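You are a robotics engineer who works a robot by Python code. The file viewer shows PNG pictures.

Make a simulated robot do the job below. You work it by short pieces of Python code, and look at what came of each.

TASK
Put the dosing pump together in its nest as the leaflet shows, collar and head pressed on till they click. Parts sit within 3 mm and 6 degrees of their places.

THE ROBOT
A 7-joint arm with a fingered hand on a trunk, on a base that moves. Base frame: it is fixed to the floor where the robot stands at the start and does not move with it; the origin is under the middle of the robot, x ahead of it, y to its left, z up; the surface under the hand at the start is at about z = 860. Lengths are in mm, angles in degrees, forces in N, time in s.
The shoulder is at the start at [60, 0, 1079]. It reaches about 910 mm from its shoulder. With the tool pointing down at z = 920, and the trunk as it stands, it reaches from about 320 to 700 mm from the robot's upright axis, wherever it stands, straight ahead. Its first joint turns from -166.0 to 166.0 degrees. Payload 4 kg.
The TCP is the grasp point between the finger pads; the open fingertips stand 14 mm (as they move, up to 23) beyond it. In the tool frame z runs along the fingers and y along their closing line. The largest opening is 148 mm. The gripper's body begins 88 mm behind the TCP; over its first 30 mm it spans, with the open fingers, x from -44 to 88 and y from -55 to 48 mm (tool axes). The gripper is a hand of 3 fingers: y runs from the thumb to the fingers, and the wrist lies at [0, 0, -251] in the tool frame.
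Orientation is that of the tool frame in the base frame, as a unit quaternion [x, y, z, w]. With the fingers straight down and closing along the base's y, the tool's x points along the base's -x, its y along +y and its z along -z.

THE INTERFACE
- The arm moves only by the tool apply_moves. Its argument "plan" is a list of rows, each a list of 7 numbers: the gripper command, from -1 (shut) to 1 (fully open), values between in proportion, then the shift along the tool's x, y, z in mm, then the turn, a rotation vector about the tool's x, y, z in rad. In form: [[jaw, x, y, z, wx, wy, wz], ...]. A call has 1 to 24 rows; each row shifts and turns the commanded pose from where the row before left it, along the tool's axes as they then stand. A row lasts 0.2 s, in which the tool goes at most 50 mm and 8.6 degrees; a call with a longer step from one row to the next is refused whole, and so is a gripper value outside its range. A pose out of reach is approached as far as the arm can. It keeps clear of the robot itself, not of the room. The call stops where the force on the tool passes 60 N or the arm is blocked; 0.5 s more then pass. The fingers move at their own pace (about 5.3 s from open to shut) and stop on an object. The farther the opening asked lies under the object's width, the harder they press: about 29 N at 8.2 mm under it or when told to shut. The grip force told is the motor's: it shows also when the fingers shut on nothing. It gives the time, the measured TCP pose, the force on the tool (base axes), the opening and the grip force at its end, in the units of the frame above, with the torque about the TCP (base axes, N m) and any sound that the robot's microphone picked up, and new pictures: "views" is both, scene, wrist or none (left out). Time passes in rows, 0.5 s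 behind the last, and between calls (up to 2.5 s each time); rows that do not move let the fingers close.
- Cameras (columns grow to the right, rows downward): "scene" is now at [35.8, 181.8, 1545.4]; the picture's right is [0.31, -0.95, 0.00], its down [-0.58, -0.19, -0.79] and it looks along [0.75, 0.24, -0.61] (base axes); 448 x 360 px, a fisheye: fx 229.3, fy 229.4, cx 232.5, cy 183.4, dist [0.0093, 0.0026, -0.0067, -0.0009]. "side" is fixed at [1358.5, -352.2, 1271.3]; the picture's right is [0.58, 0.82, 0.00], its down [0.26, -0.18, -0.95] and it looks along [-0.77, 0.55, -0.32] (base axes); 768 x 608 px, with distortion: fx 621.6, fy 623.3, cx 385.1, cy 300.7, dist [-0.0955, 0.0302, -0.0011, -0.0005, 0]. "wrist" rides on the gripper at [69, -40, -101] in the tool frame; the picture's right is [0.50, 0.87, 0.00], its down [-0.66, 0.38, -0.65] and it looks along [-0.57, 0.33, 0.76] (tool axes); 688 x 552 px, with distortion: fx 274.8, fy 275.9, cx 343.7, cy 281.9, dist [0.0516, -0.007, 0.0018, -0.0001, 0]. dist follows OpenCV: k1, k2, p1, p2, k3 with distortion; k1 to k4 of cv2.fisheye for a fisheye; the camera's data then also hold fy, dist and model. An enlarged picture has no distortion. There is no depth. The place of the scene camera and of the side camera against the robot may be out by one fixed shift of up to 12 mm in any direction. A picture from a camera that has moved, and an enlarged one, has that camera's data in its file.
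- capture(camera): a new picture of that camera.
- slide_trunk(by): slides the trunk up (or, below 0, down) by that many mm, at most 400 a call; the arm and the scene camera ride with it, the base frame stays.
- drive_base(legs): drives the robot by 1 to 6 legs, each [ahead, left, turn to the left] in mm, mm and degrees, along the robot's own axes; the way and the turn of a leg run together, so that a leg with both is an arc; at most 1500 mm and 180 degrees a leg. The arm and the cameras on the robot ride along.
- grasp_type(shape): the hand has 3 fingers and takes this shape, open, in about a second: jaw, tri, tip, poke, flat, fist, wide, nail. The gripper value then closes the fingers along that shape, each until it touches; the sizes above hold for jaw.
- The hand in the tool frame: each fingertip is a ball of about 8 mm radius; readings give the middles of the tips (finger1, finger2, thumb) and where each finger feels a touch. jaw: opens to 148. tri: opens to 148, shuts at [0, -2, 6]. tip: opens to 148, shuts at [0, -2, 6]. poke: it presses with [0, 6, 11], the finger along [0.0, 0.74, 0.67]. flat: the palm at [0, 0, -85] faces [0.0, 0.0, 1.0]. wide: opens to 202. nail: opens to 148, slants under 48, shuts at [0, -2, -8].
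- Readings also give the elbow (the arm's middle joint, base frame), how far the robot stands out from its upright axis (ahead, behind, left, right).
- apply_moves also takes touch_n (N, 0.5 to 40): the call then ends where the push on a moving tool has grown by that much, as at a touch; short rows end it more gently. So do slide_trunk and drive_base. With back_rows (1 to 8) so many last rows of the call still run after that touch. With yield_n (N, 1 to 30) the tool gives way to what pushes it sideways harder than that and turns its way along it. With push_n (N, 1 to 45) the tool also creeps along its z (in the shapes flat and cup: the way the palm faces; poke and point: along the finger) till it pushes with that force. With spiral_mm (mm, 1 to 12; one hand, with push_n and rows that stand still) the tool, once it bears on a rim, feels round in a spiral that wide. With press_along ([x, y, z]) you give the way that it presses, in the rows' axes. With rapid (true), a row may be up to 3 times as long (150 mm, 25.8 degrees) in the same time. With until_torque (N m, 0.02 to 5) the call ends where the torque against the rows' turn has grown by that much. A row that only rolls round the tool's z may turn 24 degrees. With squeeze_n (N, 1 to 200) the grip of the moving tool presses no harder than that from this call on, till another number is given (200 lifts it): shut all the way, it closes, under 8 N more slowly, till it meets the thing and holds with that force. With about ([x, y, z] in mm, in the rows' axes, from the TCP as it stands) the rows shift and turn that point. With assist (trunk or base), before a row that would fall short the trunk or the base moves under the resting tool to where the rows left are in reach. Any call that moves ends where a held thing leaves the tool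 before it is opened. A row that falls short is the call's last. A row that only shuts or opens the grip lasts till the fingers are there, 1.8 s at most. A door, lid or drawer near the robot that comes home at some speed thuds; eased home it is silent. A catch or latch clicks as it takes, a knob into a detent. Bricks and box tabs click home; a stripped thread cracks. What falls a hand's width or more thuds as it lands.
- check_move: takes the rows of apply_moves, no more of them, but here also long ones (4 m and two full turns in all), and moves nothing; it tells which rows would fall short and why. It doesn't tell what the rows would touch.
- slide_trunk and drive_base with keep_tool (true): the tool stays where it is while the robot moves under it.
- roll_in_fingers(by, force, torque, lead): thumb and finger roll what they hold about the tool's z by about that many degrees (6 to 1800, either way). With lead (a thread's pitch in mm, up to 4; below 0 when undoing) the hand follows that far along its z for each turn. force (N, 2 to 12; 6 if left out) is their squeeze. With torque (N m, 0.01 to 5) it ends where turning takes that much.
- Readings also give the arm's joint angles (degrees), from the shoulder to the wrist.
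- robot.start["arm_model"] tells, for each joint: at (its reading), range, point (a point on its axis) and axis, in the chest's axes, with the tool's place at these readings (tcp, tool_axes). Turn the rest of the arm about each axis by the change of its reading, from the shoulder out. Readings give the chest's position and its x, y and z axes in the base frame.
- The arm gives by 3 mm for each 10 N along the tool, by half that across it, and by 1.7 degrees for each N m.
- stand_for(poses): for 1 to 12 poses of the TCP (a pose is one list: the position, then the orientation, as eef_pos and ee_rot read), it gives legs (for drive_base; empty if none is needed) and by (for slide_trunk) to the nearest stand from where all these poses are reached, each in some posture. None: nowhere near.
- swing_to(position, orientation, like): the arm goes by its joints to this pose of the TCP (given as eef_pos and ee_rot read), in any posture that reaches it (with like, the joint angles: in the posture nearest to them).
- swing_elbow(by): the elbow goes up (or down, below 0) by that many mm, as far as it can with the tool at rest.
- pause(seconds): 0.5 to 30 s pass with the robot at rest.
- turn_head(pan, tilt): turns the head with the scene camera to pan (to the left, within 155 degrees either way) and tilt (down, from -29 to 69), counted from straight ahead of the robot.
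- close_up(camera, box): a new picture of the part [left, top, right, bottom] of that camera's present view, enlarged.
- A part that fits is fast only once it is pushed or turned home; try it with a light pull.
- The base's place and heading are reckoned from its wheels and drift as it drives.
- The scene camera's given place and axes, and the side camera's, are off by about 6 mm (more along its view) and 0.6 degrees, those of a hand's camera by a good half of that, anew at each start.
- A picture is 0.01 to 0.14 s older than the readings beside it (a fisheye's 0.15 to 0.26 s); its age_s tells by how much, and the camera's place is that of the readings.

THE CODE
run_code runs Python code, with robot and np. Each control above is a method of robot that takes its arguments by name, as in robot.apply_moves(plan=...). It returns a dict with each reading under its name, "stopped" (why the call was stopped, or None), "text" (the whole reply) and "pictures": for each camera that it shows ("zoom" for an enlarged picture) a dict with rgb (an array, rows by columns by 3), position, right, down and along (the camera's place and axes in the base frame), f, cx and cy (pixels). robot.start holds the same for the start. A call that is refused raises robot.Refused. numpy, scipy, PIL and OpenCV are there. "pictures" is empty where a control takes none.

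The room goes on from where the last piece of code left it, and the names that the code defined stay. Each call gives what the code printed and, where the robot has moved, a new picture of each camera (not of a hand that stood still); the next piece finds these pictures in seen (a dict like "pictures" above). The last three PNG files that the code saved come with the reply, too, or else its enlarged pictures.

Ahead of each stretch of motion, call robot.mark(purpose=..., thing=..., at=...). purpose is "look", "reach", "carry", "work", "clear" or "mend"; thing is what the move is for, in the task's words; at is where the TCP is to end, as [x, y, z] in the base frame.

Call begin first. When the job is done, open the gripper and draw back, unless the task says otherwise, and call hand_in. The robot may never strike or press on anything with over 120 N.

Request:
begin()

```text
The code runs in /workdir/runs/start0.
clock: 0.0
eef_pos: [376.8, -119.7, 1154.0]
ee_rot: [0.0, 1.0, 0.0, 0.0]
contact_force: [-0.4, 0.3, -0.5]
wrist_torque: [-0.02, 0.03, 0.0]
gripper_width: 147.8
gripper_force: 0.1
shape: jaw
fingertips: [[71.1, 40.6, 5.5], [-70.9, 41.3, 6.3], [0.0, -82.6, 5.8]]
joint angles: [-46.7, -8.6, -60.5, 102.4, -7.6, 82.0, -102.4]
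elbow: [60.0, -46.0, 1413.9]
trunk travel left (down, up): [-514.0, 76.0]
robot x, y, heading: [-2.2, 4.4, -0.1]
stands out: [460.0, 285.0, 339.0, 261.0]
chest position: [-0.6, 0.4, 1079.4]
chest axes: [[1.0, 0.0, 0.0], [0.0, 1.0, 0.0], [0.0, 0.0, 1.0]]
head pan, tilt: [17.9, 37.7]
at 0 s; pictures: scene, wrist, side
```

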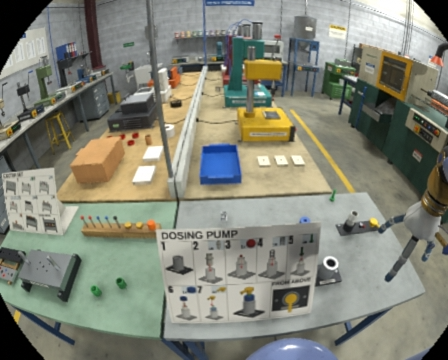

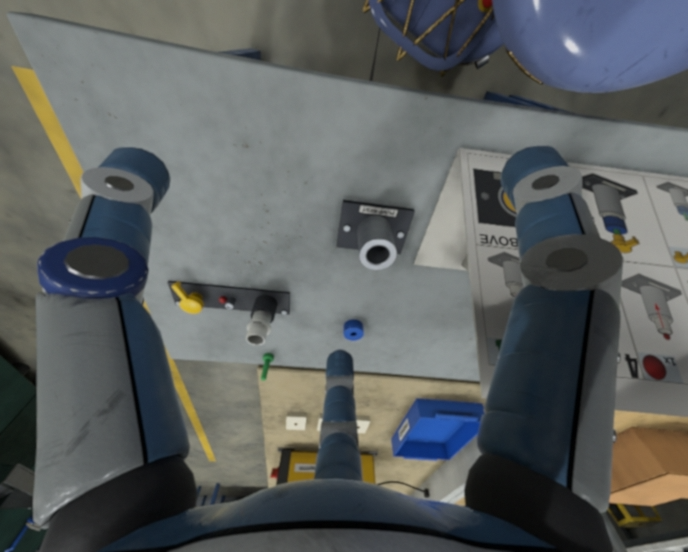

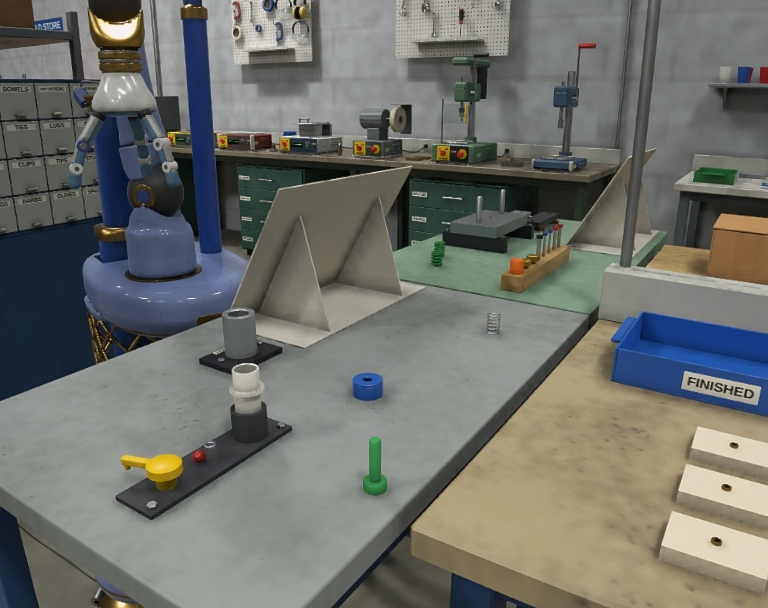

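```python
from PIL import Image
import cv2
def sv(p,name):
    Image.fromarray(p['rgb']).save(name)
print(robot.start.keys())
print(robot.start['arm_model'])
r=robot.close_up(camera='scene',box=[155,222,325,330]); z=r['pictures']['zoom']; sv(z,'a.png'); print(z['rgb'].shape, r['text'])
r=robot.close_up(camera='scene',box=[158,235,240,290]); z=r['pictures']['zoom']; sv(z,'b.png')
r=robot.close_up(camera='scene',box=[238,230,320,285]); z=r['pictures']['zoom']; sv(z,'c.png')
```

```text
dict_keys(['stopped', 'text', 'clock', 'eef_pos', 'ee_rot', 'contact_force', 'wrist_torque', 'gripper_width', 'gripper_force', 'shape', 'fingertips', 'joint angles', 'elbow', 'trunk travel left (down, up)', 'robot x, y, heading', 'stands out', 'chest position', 'chest axes', 'head pan, tilt', 'pictures', 'arm_model'])
{'at': [-46.72, -8.64, -60.47, 102.39, -7.59, 81.97, -102.39], 'range': [[-164.0, 164.0], [-84.0, 118.0], [-147.0, 147.0], [2.0, 147.0], [-164.0, 164.0], [-115.0, 115.0], [-172.0, 172.0]], 'point': [[60.0, 0.0, -161.7], [60.0, 0.0, 0.2], [49.6, -11.1, 100.0], [60.7, -45.7, 335.7], [164.7, -73.5, 357.0], [377.3, -120.2, 326.3], [377.3, -120.2, 256.3]], 'axis': [[0.0, 0.0, -1.0], [-0.7281, 0.6855, 0.0], [-0.1029, -0.1094, 0.9887], [0.2308, 0.9642, 0.1307], [0.9671, -0.2126, -0.1398], [0.2147, 0.9767, -0.0001], [-0.0001, 0.0, -1.0]], 'slides': [False, False, False, False, False, False, False], 'tcp': [377.3, -120.2, 75.6], 'tool_axes': [[-1.0, 0.0002, 0.0001], [0.0002, 1.0, 0.0], [-0.0001, 0.0, -1.0]]}
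(448, 448, 3) 2.15 times; it has an f, cx and cy of its own
at 0 s; pictures: a.png, b.png, c.png
```

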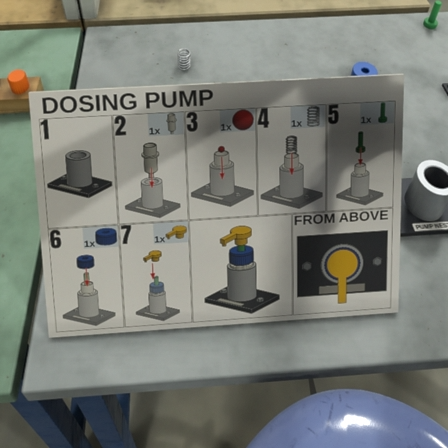

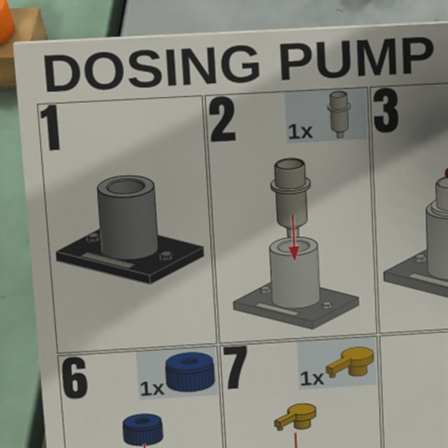

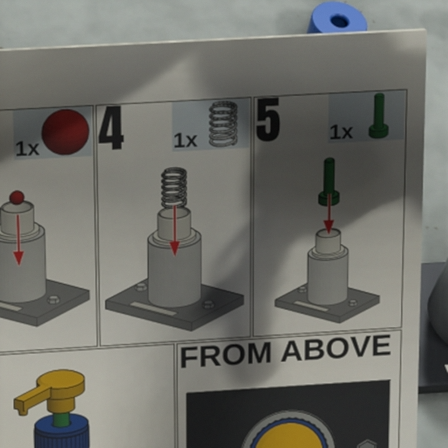

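```python
def zoom(cam,box,name,scale=2):
    r=robot.close_up(camera=cam,box=box); z=r['pictures']['zoom']
    im=Image.fromarray(z['rgb'])
    if scale!=1: im=im.resize((int(im.width*scale),int(im.height*scale)),Image.LANCZOS)
    im.save(name)
    return z
zoom('scene',[165,280,228,325],'a.png');
zoom('scene',[226,275,275,322],'b.png');
zoom('scene',[268,272,318,320],'c.png');
```

```text
at 0 s; pictures: a.png, b.png, c.png
```

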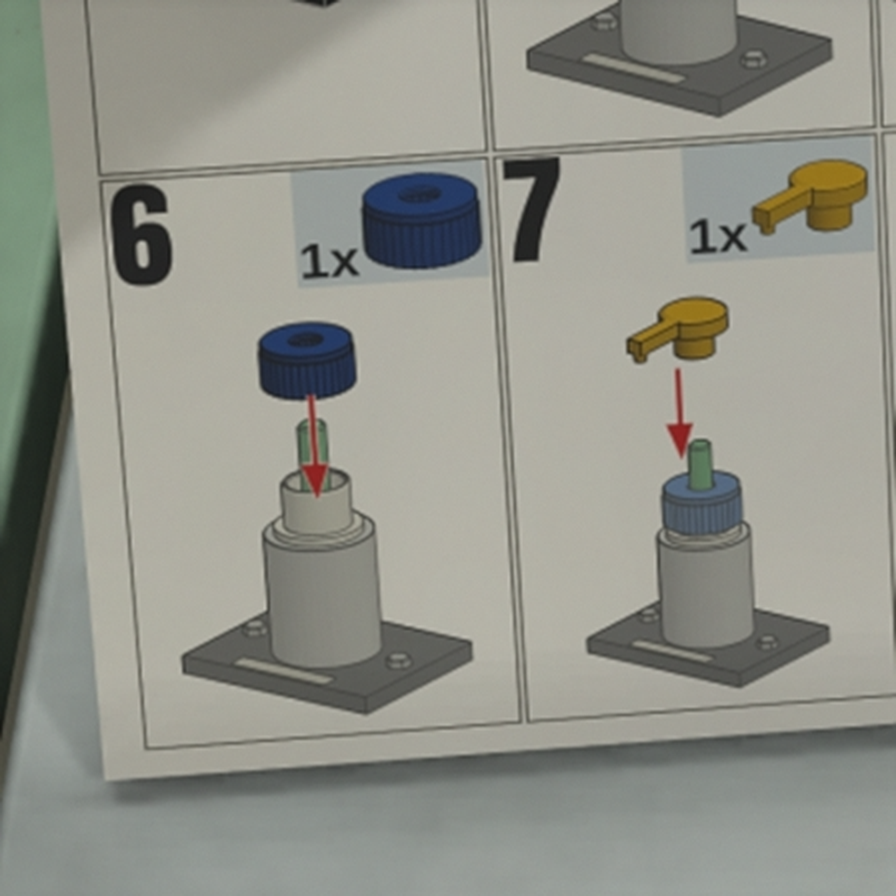

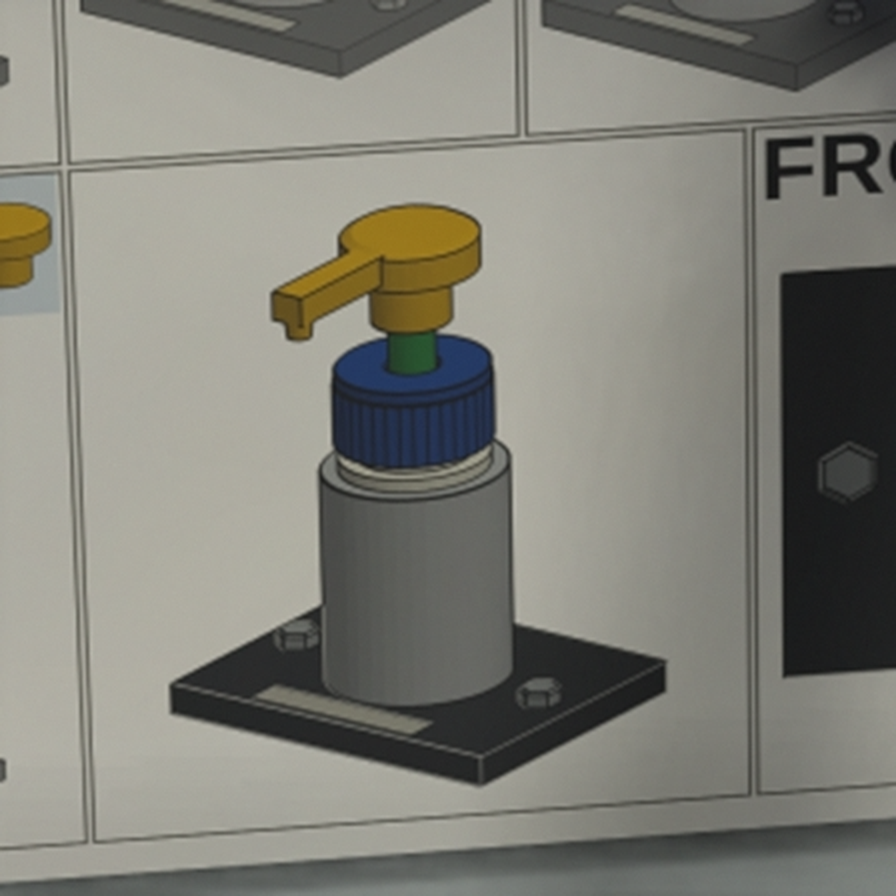

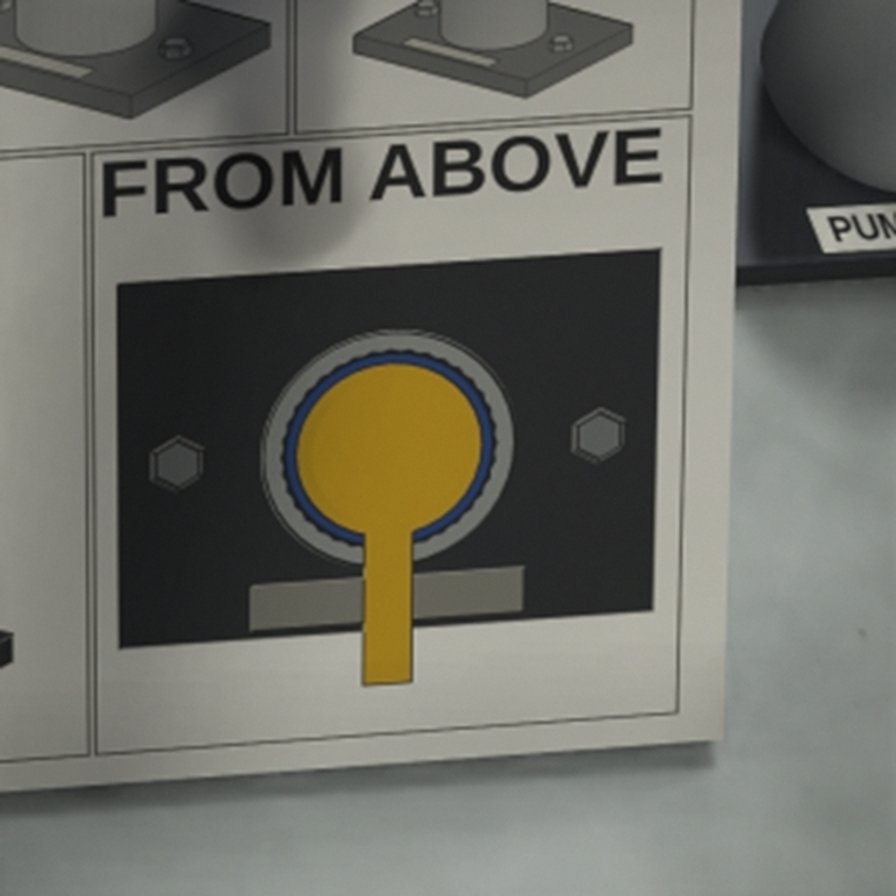

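```python
zs1=zoom('side',[105,420,235,525],'a.png',1);
zs2=zoom('side',[180,295,310,455],'b.png',1);
zs3=zoom('side',[310,360,440,505],'c.png',1);
print({k:v for k,v in zs1.items() if k!='rgb'}, zs1['rgb'].shape)
for c in robot.start['pictures']: print(c,{k:v for k,v in robot.start['pictures'][c].items() if k!='rgb'})
```

```text
{'position': array([1358.5, -352.2, 1271.3]), 'right': array([0.579 , 0.8153, 0.    ]), 'down': array([ 0.2597, -0.1844, -0.9479]), 'along': array([-0.7729,  0.5488, -0.3185]), 'f': 3413.2, 'cx': 1592.4, 'cy': -660.0, 'age_s': 0.024} (608, 768, 3)
scene {'position': array([  35.8,  181.8, 1545.4]), 'right': array([ 0.3065, -0.9519,  0.    ]), 'down': array([-0.5821, -0.1875, -0.7912]), 'along': array([ 0.7531,  0.2425, -0.6116]), 'f': 229.3, 'cx': 232.5, 'cy': 183.4, 'fy': 229.4, 'dist': array([ 0.0093,  0.0026, -0.0067, -0.0009]), 'model': 'fisheye', 'age_s': 0.216}
wrist {'position': array([ 308.5, -158.2, 1254.8]), 'right': array([-5.005e-01,  8.657e-01,  6.000e-04]), 'down': array([0.6546, 0.3781, 0.6546]), 'along': array([ 0.5665,  0.3279, -0.756 ]), 'f': 274.8, 'cx': 343.7, 'cy': 281.9, 'fy': 275.9, 'dist': array([ 0.0516, -0.007 ,  0.0018, -0.0001,  0.    ]), 'model': 'radial', 'age_s': 0.042}
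side {'position': array([1358.5, -352.2, 1271.3]), 'right': array([0.579 , 0.8153, 0.    ]), 'down': array([ 0.2597, -0.1844, -0.9479]), 'along': array([-0.7729,  0.5488, -0.3185]), 'f': 621.6, 'cx': 385.1, 'cy': 300.7, 'fy': 623.3, 'dist': array([-0.0955,  0.0302, -0.0011, -0.0005,  0.    ]), 'model': 'radial', 'age_s': 0.024}
at 0 s; pictures: a.png, b.png, c.png
```

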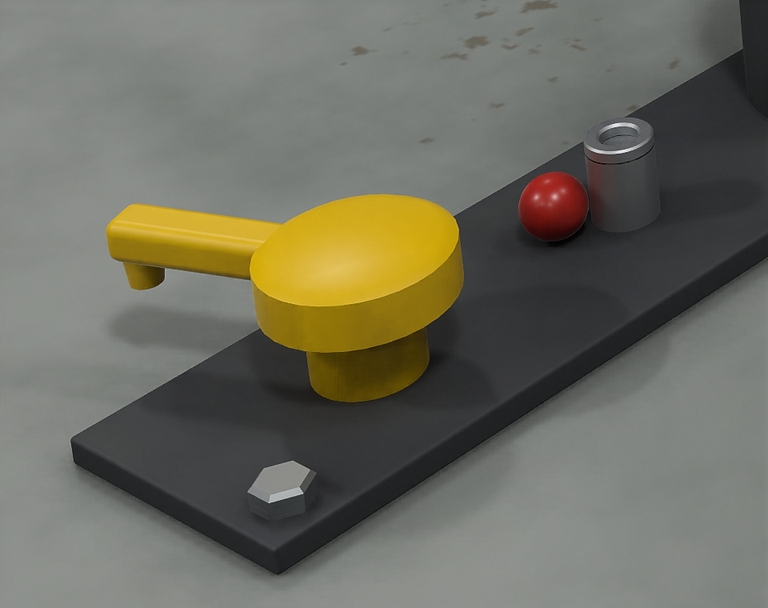

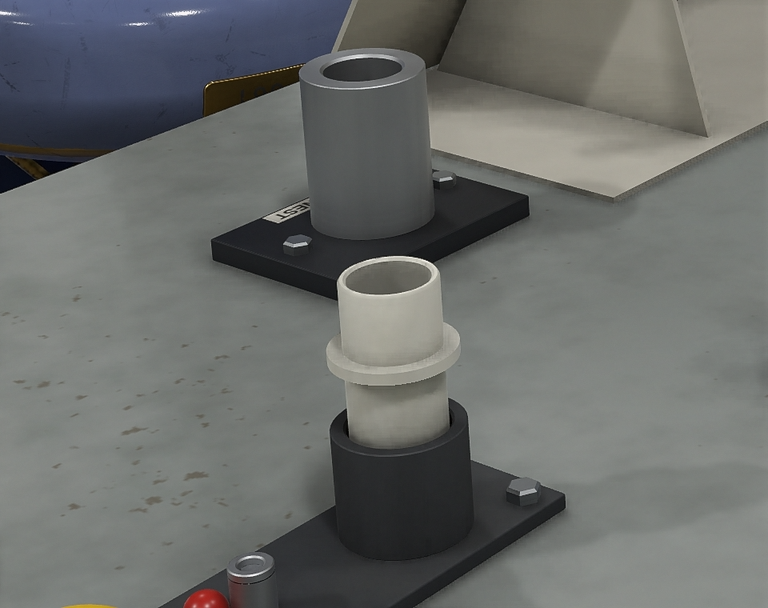

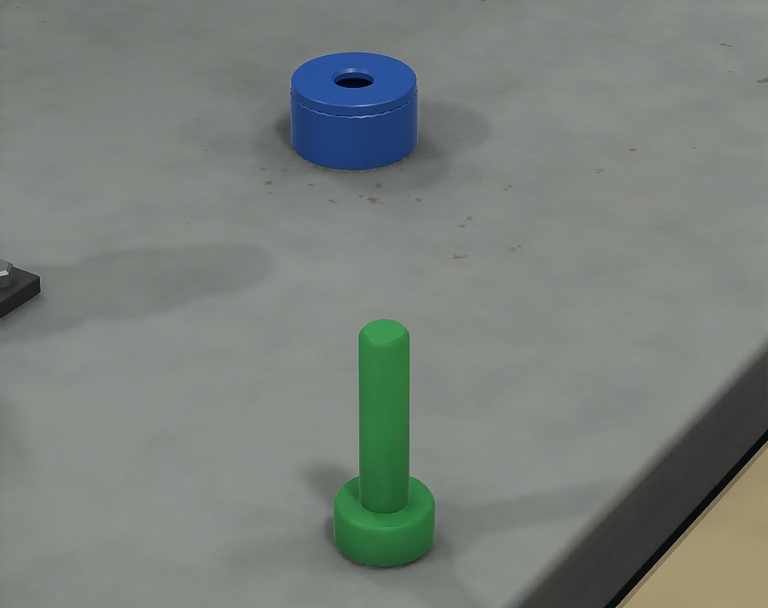

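```python
zw1=zoom('wrist',[160,260,300,360],'a.png',1);
zw2=zoom('wrist',[320,185,430,280],'b.png',1);
zw3=zoom('wrist',[245,300,375,390],'c.png',1);
for z in (zw1,zw2,zw3): print({k:v for k,v in z.items() if k!='rgb'}, z['rgb'].shape)
```

```text
{'position': array([ 308.5, -158.2, 1254.8]), 'right': array([-5.005e-01,  8.657e-01,  6.000e-04]), 'down': array([0.6546, 0.3781, 0.6546]), 'along': array([ 0.5665,  0.3279, -0.756 ]), 'f': 1385.6, 'cx': 906.9, 'cy': 134.1, 'age_s': 0.042} (548, 688, 3)
{'position': array([ 308.5, -158.2, 1254.8]), 'right': array([-5.005e-01,  8.657e-01,  6.000e-04]), 'down': array([0.6546, 0.3781, 0.6546]), 'along': array([ 0.5665,  0.3279, -0.756 ]), 'f': 1598.2, 'cx': 163.0, 'cy': 558.7, 'age_s': 0.042} (548, 688, 3)
{'position': array([ 308.5, -158.2, 1254.8]), 'right': array([-5.005e-01,  8.657e-01,  6.000e-04]), 'down': array([0.6546, 0.3781, 0.6546]), 'along': array([ 0.5665,  0.3279, -0.756 ]), 'f': 1462.6, 'cx': 521.5, 'cy': -57.4, 'age_s': 0.042} (548, 688, 3)
at 0 s; pictures: a.png, b.png, c.png
```

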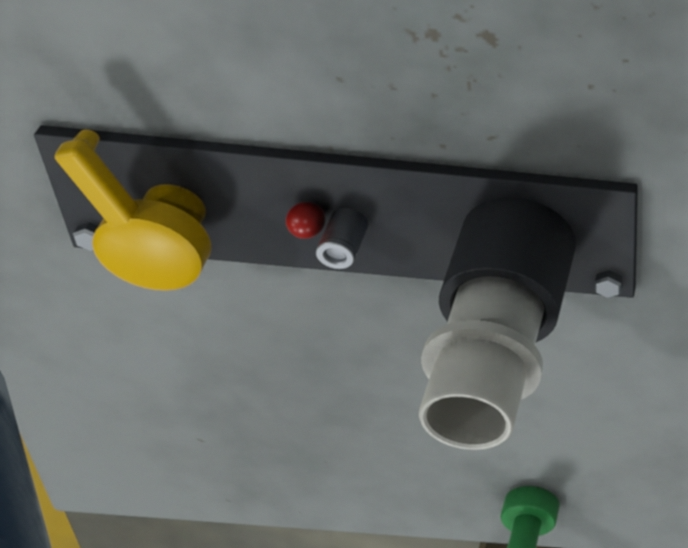

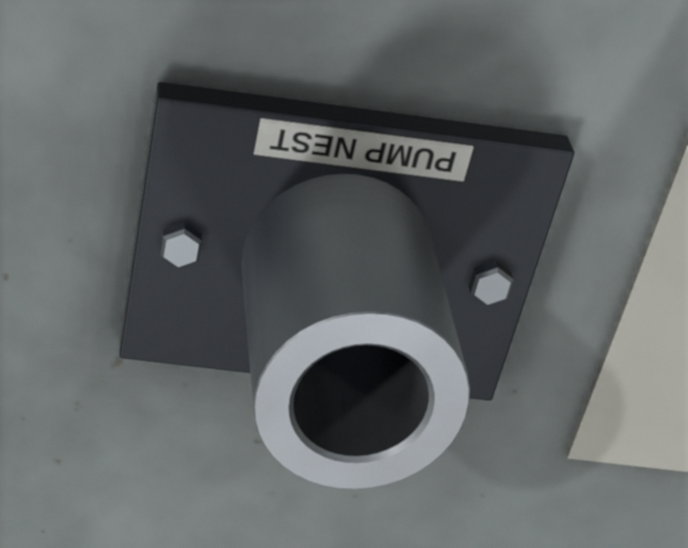

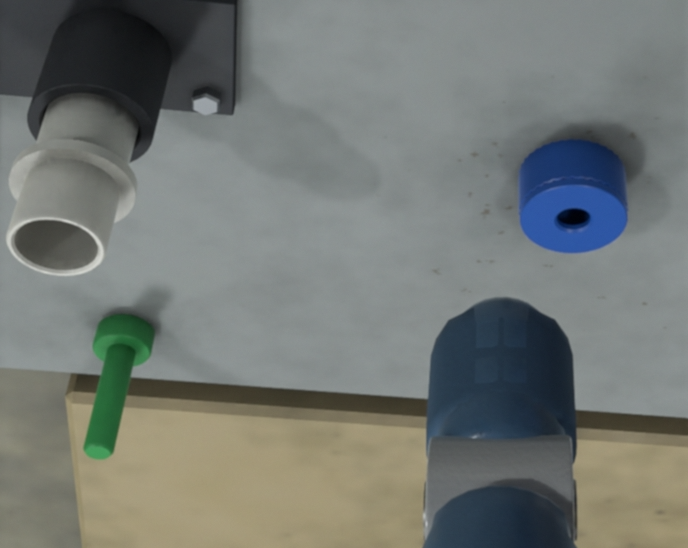

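```python
zc1=zoom('scene',[325,185,390,245],'a.png',2);
zc2=zoom('scene',[205,198,243,233],'b.png',2);
zs4=zoom('side',[440,280,545,365],'c.png',1);
for z in (zc1,zc2,zs4): print({k:v for k,v in z.items() if k!='rgb'}, z['rgb'].shape)
```

```text
{'position': array([  35.8,  181.8, 1545.4]), 'right': array([ 0.3065, -0.9519,  0.    ]), 'down': array([-0.5821, -0.1875, -0.7912]), 'along': array([ 0.7531,  0.2425, -0.6116]), 'f': 1081.5, 'cx': -461.0, 'cy': 42.2, 'age_s': 0.216} (448, 448, 3)
{'position': array([  35.8,  181.8, 1545.4]), 'right': array([ 0.3065, -0.9519,  0.    ]), 'down': array([-0.5821, -0.1875, -0.7912]), 'along': array([ 0.7531,  0.2425, -0.6116]), 'f': 1671.3, 'cx': 287.5, 'cy': -13.9, 'age_s': 0.216} (448, 448, 3)
{'position': array([1358.5, -352.2, 1271.3]), 'right': array([0.579 , 0.8153, 0.    ]), 'down': array([ 0.2597, -0.1844, -0.9479]), 'along': array([-0.7729,  0.5488, -0.3185]), 'f': 4426.2, 'cx': -385.6, 'cy': 147.3, 'age_s': 0.024} (608, 768, 3)
at 0 s; pictures: a.png, b.png, c.png
```

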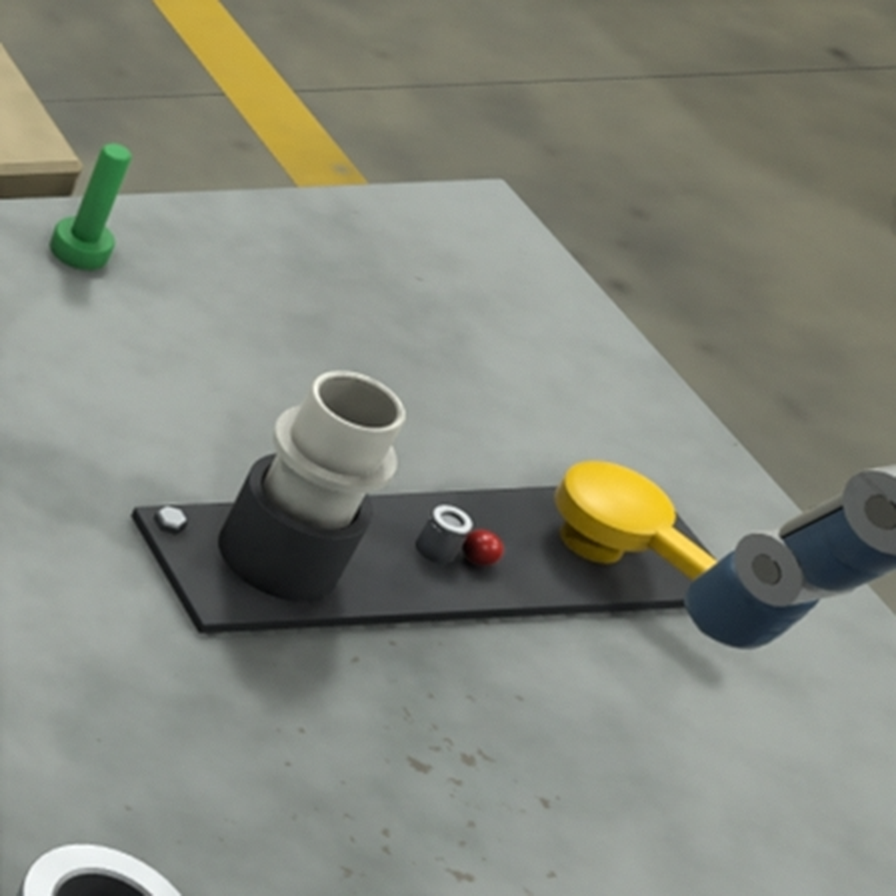

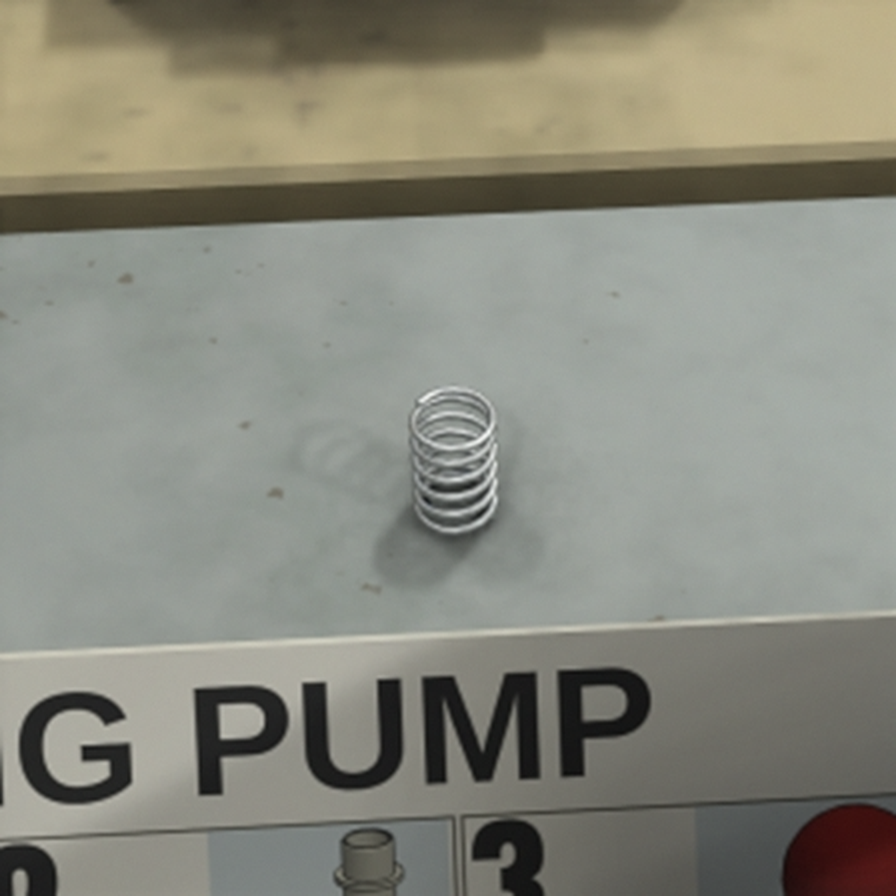

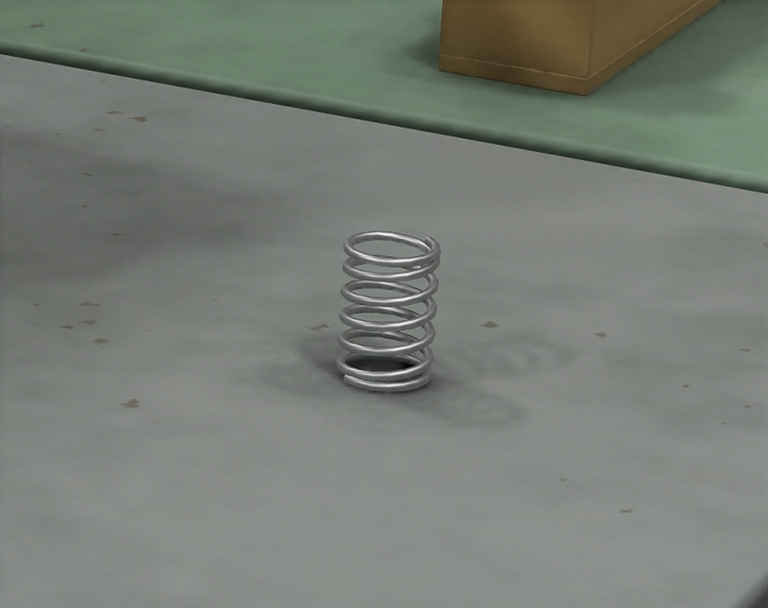

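```python
from scipy.spatial.transform import Rotation as Rot
from scipy.optimize import least_squares
np.set_printoptions(precision=2,suppress=True,linewidth=160)
def ray(c,u,v):
    f=c['f']; fy=c.get('fy',f)
    if 'dist' in c and c.get('model')=='fisheye':
        K=np.array([[f,0,c['cx']],[0,fy,c['cy']],[0,0,1]])
        x,y=cv2.fisheye.undistortPoints(np.array([[[u,v]]],float),K,np.array(c['dist'],float))[0,0]
    elif 'dist' in c:
        K=np.array([[f,0,c['cx']],[0,fy,c['cy']],[0,0,1]])
        x,y=cv2.undistortPoints(np.array([[[u,v]]],float),K,np.array(c['dist'],float))[0,0]
    else:
        x=(u-c['cx'])/f; y=(v-c['cy'])/fy
    d=np.array(c['right'])*x+np.array(c['down'])*y+np.array(c['along'])
    return np.array(c['position'],float), d/np.linalg.norm(d)
def proj(c,P):
    P=np.atleast_2d(np.array(P,float))-c['position']
    M=np.array([c['right'],c['down'],c['along']]).T
    q=np.linalg.solve(M,P.T).T
    f=c['f']; fy=c.get('fy',f)
    K=np.array([[f,0,c['cx']],[0,fy,c['cy']],[0,0,1]])
    if 'dist' in c and c.get('model')=='fisheye':
        return cv2.fisheye.projectPoints(q.reshape(-1,1,3),np.zeros(3),np.zeros(3),K,np.array(c['dist'],float))[0].reshape(-1,2)
    if 'dist' in c:
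        return cv2.projectPoints(q.reshape(-1,1,3),np.zeros(3),np.zeros(3),K,np.array(c['dist'],float))[0].reshape(-1,2)
    return np.c_[q[:,0]/q[:,2]*f+c['cx'],q[:,1]/q[:,2]*fy+c['cy']]
def tri(*obs):
    A=np.zeros((3,3));b=np.zeros(3);rs=[]
    for c,u,v in obs:
        o,d=ray(c,u,v);M=np.eye(3)-np.outer(d,d);A+=M;b+=M@o;rs.append((o,M))
    P=np.linalg.solve(A,b)
    return P,[round(float(np.linalg.norm(M@(P-o))),1) for o,M in rs]
def onz(c,u,v,z):
    o,d=ray(c,u,v); return o+d*(z-o[2])/d[2]
print('ball',tri((zs1,553,206),(zw1,305,220),(zc1,242,274)))
print('post top',tri((zs1,619,135),(zw1,335,255),(zc1,226,259.5)))
print('body top',tri((zs2,388.5,276),(zw1,465,421),(zc1,179.5,200)))
print('head top',tri((zs1,355,248),(zw1,147,255),(zc1,309.5,249)))
print('piston top',tri((zs3,384,331),(zw3,98,451),(zc1,58,76)))
print('collar top',tri((zs3,353,78),(zw3,573,218)))
print('nest top',tri((zs2,362,68),(zw2,361,400)))
print('bolt tray L',tri((zs2,523,485),(zw1,608,287),(zc1,86,258)))
print('nest bolts',tri((zs2,297,241),(zw2,180,249)),tri((zs2,443,176),(zw2,491,287)))
print('spring top',tri((zs4,392,249),(zc2,226.5,208)))
print('spring bot',tri((zs4,385,375),(zc2,228,252)))
print('tray corners',tri((zs2,565,495),(zw1,635,296),(zc1,66.5,254.5)),tri((zs1,72,438),(zw1,35,134)))
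```

```text
ball (array([ 740.15, -172.8 ,  880.05]), [1.7, 1.7, 0.4])
post top (array([ 740.22, -157.75,  891.35]), [1.8, 1.4, 0.6])
body top (array([716.13, -97.93, 961.81]), [1.6, 1.3, 1.1])
head top (array([ 763.89, -217.52,  899.79]), [1.8, 1.6, 0.2])
piston top (array([889.42, -30.89, 928.12]), [1.4, 1.7, 1.3])
collar top (array([696.1 ,  88.68, 888.97]), [1.3, 1.3])
nest top (array([475.24,  -8.18, 942.45]), [1.2, 1.2])
bolt tray L (array([721.67, -58.49, 877.13]), [2.1, 1.5, 1.5])
nest bolts (array([492.27, -47.98, 880.08]), [1.7, 1.7]) (array([460.5 ,  31.08, 879.57]), [1.5, 1.5])
spring top (array([630.14, 405.31, 900.36]), [4.0, 4.0])
spring bot (array([630.17, 405.3 , 866.63]), [3.8, 3.8])
tray corners (array([726.76, -45.69, 871.61]), [2.2, 1.5, 1.3]) (array([ 753.48, -269.63,  872.76]), [1.9, 1.9])
at 0 s; pictures: none, as the robot has not moved
```

```python
S=robot.start['pictures']
print('leaflet top corners',tri((S['side'],279,189),(S['scene'],321,223)),tri((S['side'],411,167),(S['scene'],156,229)))
print('leaflet base',onz(S['wrist'],415,265,866),onz(S['wrist'],461,148,866),onz(S['side'],304,347,866),onz(S['side'],425,286,866),onz(S['scene'],168,322,866),onz(S['scene'],310,313,866))
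for uv in [(10,13),(150,40),(300,74),(450,99),(687,128)]: print('front edge',onz(S['wrist'],*uv,866))
for uv in [(424,293),(300,330),(165,339),(365,192),(180,202)]: print('edge scene',onz(S['scene'],*uv,866))
za=zoom('side',[40,0,260,240],'a.png',1);
zb=zoom('side',[60,200,300,400],'b.png',1);
zc=zoom('scene',[370,150,448,290],'c.png',2);
for name,P in dict(body=[716,-98,950],ball=[740,-173,885],head=[764,-218,900],piston=[889,-31,920],collar=[696,89,885],spring=[630,405,900],nest=[475,-8,1000]).items():
    print(name,robot.stand_for(poses=[P+[0,1,0,0]]))
```

```text
leaflet top corners (array([ 461.85,   80.3 , 1127.22]), [1.0, 1.0]) (array([ 312.19,  463.75, 1126.86]), [6.8, 6.8])
leaflet base [502.45 100.05 866.  ] [324.52  27.56 866.  ] [494.69  94.12 866.  ] [343.2  476.51 866.  ] [174.34 427.34 866.  ] [329.29  27.66 866.  ]
front edge [ 462.55 -444.04  866.  ]
front edge [ 413.92 -328.48  866.  ]
front edge [ 359.36 -184.87  866.  ]
front edge [293.09 -23.18 866.  ]
front edge [179.12 246.44 866.  ]
edge scene [ 454.23 -435.93  866.  ]
edge scene [267.6   49.59 866.  ]
edge scene [120.88 412.   866.  ]
edge scene [1013.09 -222.74  866.  ]
edge scene [671.47 632.59 866.  ]
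body {'stopped': None, 'text': 'legs: [[225.0, -75.0, 0.0]]\nby: -200.0', 'legs': [[225.0, -75.0, 0.0]], 'by': -200.0, 'pictures': {}}
ball {'stopped': None, 'text': 'legs: [[225.0, -75.0, 0.0]]\nby: -200.0', 'legs': [[225.0, -75.0, 0.0]], 'by': -200.0, 'pictures': {}}
head {'stopped': None, 'text': 'legs: [[300.0, -75.0, 0.0], [0.0, 0.0, 15.0]]\nby: -200.0', 'legs': [[300.0, -75.0, 0.0], [0.0, 0.0, 15.0]], 'by': -200.0, 'pictures': {}}
piston {'stopped': None, 'text': 'legs: [[975.0, -525.0, 0.0]]\nby: 0.0', 'legs': [[975.0, -525.0, 0.0]], 'by': 0.0, 'pictures': {}}
collar {'stopped': None, 'text': 'legs: [[225.0, 0.0, 0.0]]\nby: -200.0', 'legs': [[225.0, 0.0, 0.0]], 'by': -200.0, 'pictures': {}}
spring {'stopped': None, 'text': 'legs: [[225.0, 75.0, 0.0], [0.0, 0.0, 15.0]]\nby: -200.0', 'legs': [[225.0, 75.0, 0.0], [0.0, 0.0, 15.0]], 'by': -200.0, 'pictures': {}}
nest {'stopped': None, 'text': 'legs: []\nby: 0.0', 'legs': [], 'by': 0.0, 'pictures': {}}
at 0 s; pictures: scene, wrist, side, a.png, b.png, c.png
```

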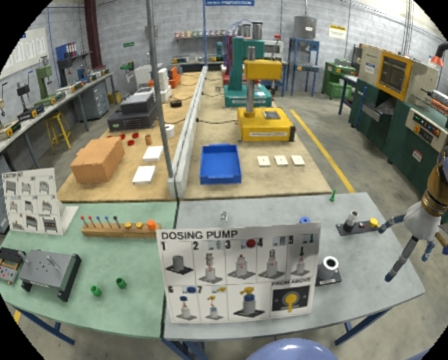

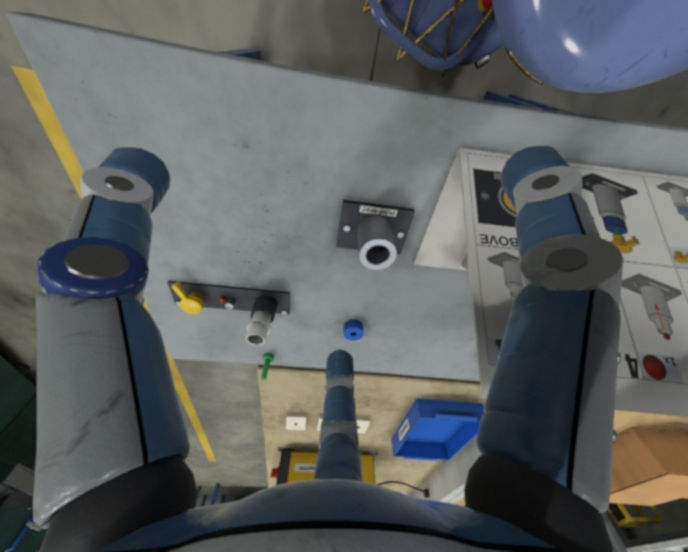

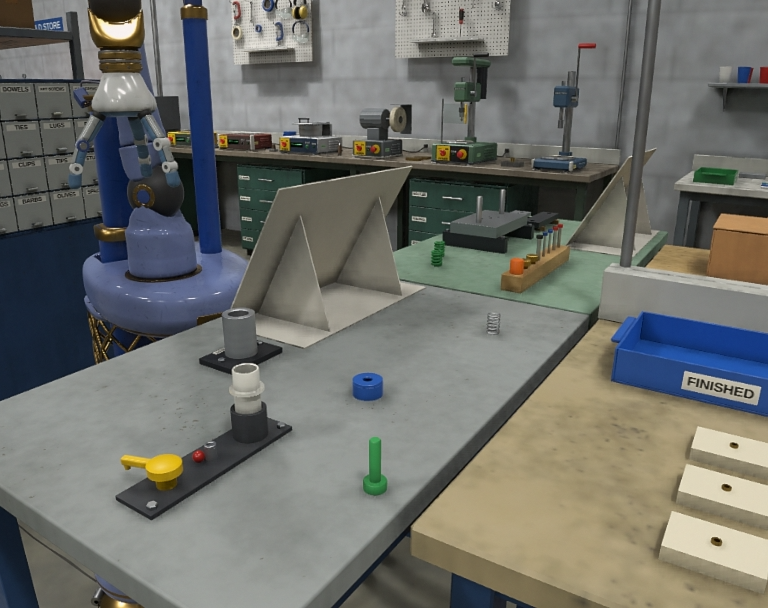

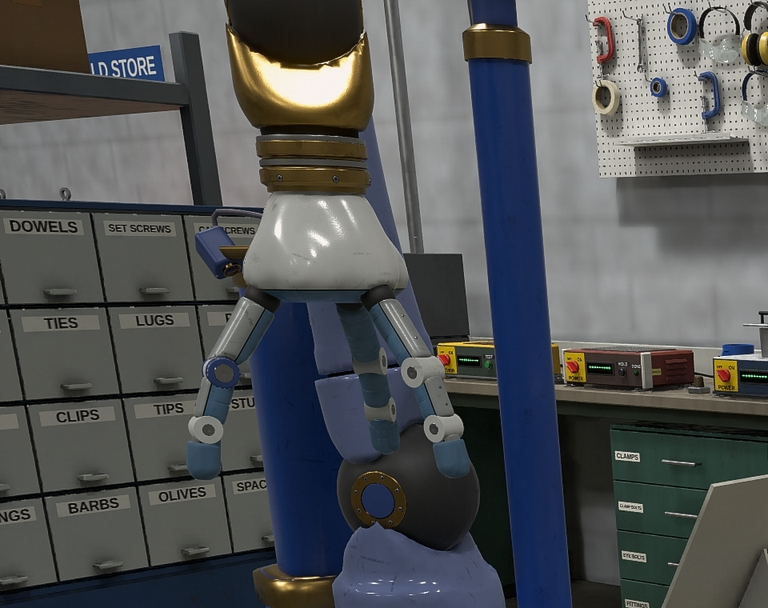

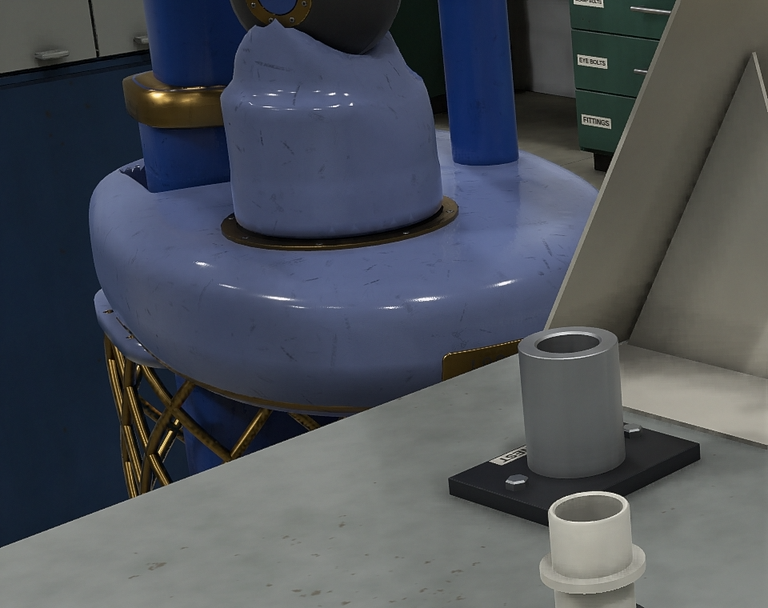

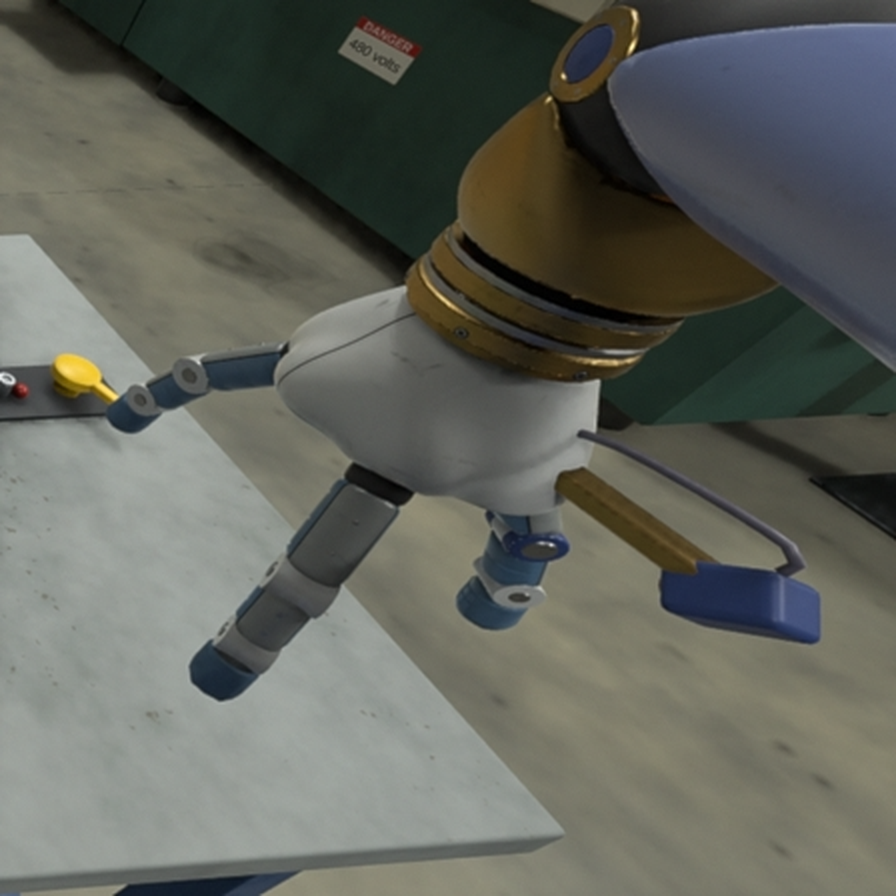

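```python
za=zoom('wrist',[340,0,688,180],'a.png',1.5);
zb=zoom('scene',[200,290,400,360],'b.png',2);
print({k:v for k,v in za.items() if k in('f','cx','cy')},{k:v for k,v in zb.items() if k in('f','cx','cy')})
th=np.radians(22.3); N=np.array([np.cos(th),np.sin(th),0]); U=np.array([np.sin(th),-np.cos(th),0])
for uv in [(495,5),(505,45),(530,72),(560,86),(600,92),(640,88),(680,78)]:
    print([ (onz(S['wrist'],*uv,z)[:2].round(), round(onz(S['wrist'],*uv,z)@N)) for z in (800,850,890)])
for uv in [(248,358),(265,344),(295,338),(320,343),(338,358)]:
    print('sc',[ (onz(S['scene'],*uv,z)[:2].round(), round(onz(S['scene'],*uv,z)@N)) for z in (800,850,890)])
```

```text
{'f': 575.9, 'cx': 7.7, 'cy': 569.1} {'f': 319.6, 'cx': 57.0, 'cy': -62.7}
[(array([202., -20.]), 179), (array([214., -35.]), 184), (array([223., -47.]), 188)]
[(array([219.,  18.]), 209), (array([228.,  -1.]), 211), (array([236., -17.]), 212)]
[(array([220.,  68.]), 230), (array([230.,  43.]), 229), (array([238.,  23.]), 229)]
[(array([211., 115.]), 239), (array([222.,  85.]), 237), (array([230.,  61.]), 236)]
[(array([190., 167.]), 239), (array([203., 131.]), 238), (array([214., 103.]), 237)]
[(array([164., 207.]), 230), (array([180., 167.]), 230), (array([192., 135.]), 229)]
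[(array([135., 239.]), 215), (array([154., 195.]), 216), (array([169., 161.]), 217)]
sc [(array([160., 173.]), 214), (array([152., 174.]), 207), (array([145., 174.]), 201)]
sc [(array([219., 136.]), 254), (array([206., 139.]), 244), (array([197., 142.]), 236)]
sc [(array([259.,  48.]), 258), (array([244.,  57.]), 248), (array([232.,  64.]), 239)]
sc [(array([256., -37.]), 223), (array([241., -22.]), 215), (array([229., -11.]), 208)]
sc [(array([ 211., -106.]), 155), (array([199., -86.]), 152), (array([190., -71.]), 149)]
at 0 s; pictures: a.png, b.png
```

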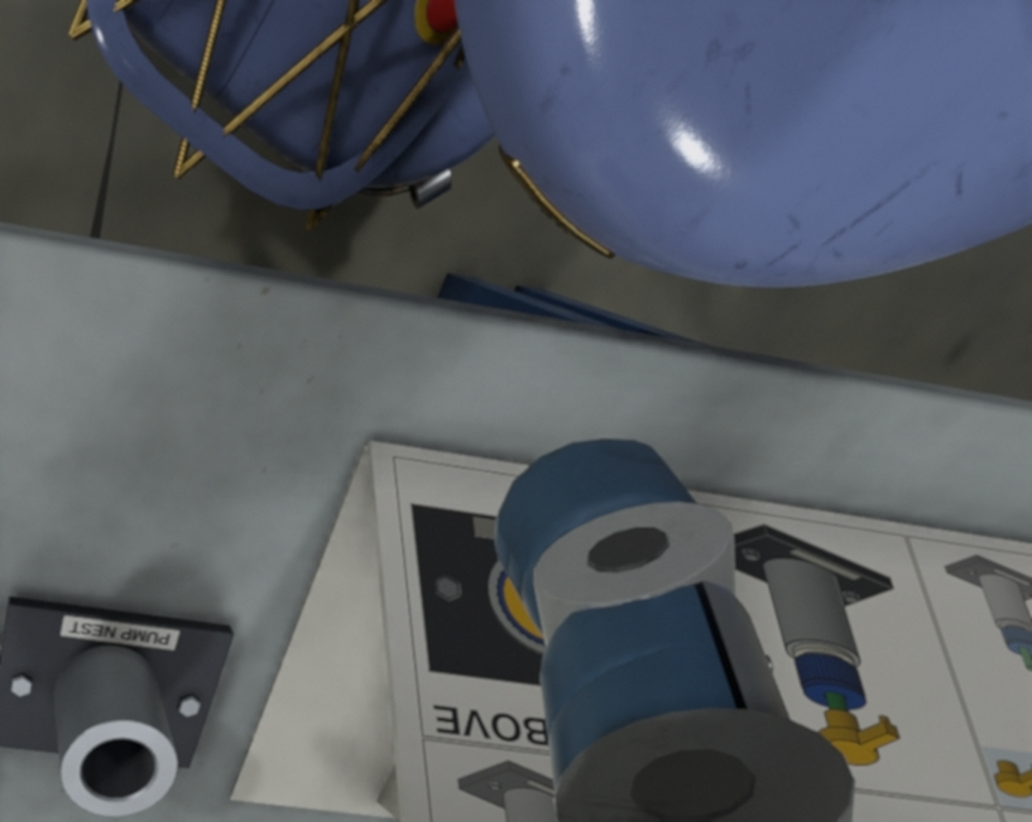

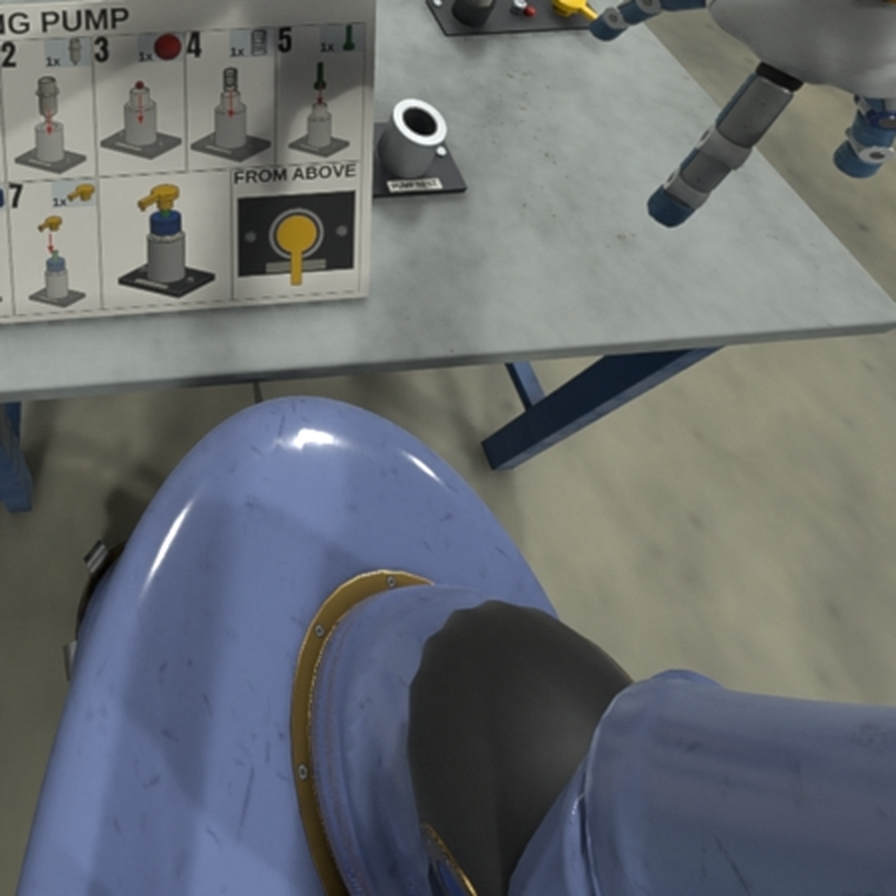

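```python
def cur(cam):
    return robot.capture(camera=cam)['pictures'][cam]
def zat(cam,P,size_mm,name=None,scale=1,c=None):
    c=c or cur(cam)
    P=np.array(P,float)
    pts=proj(c,[P+size_mm/2*np.array(d) for d in (c['right'],-c['right'],c['down'],-c['down'],[0,0,1],[0,0,-1])])
    H,W=c['rgb'].shape[:2]
    box=[max(0,int(pts[:,0].min())),max(0,int(pts[:,1].min())),min(W,int(pts[:,0].max())+1),min(H,int(pts[:,1].max())+1)]
    z=robot.close_up(camera=cam,box=box)['pictures']['zoom']; z['cam']=cam
    if name: show(z,name,scale)
    return z
def circ(C,r,n=72,axis=(0,0,1)):
    a=np.array(axis,float);a/=np.linalg.norm(a)
    e1=np.cross([0,1,0],a);e1/=np.linalg.norm(e1);e2=np.cross(a,e1)
    t=np.linspace(0,2*np.pi,n,endpoint=False)
    return np.array(C,float)+r*(np.outer(np.cos(t),e1)+np.outer(np.sin(t),e2))
def show(z,name,scale=1,pts3=None,pts2=None,crop=None,grid=0):
    im=z['rgb']; x0=y0=0
    if crop: x0,y0,x1,y1=crop; im=im[y0:y1,x0:x1]
    im=cv2.resize(np.ascontiguousarray(im),None,fx=scale,fy=scale,interpolation=cv2.INTER_CUBIC)
    def T(p): return (int(round((p[0]-x0+.5)*scale-.5)),int(round((p[1]-y0+.5)*scale-.5)))
    if pts3 is not None:
        for p in proj(z,np.vstack(pts3)): cv2.circle(im,T(p),1,(255,0,255),-1)
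    if pts2 is not None:
        for p in pts2: cv2.circle(im,T(p),1,(0,255,255),-1)
    Image.fromarray(im).save(name)
b1=zat('side',[716,-98,918],110,'a.png',1.5)
b2=zat('side',[475,-8,905],110,'b.png',1.5)
b3=zat('side',[889,-31,897],80,'c.png',1.5)
for z in (b1,b2,b3): print(z['f'],z['cx'],z['cy'])
```

```text
4077.5 1282.1 -356.3
5358.9 1638.4 5.8
4937.8 456.9 -997.1
at 0 s; pictures: a.png, b.png, c.png
```

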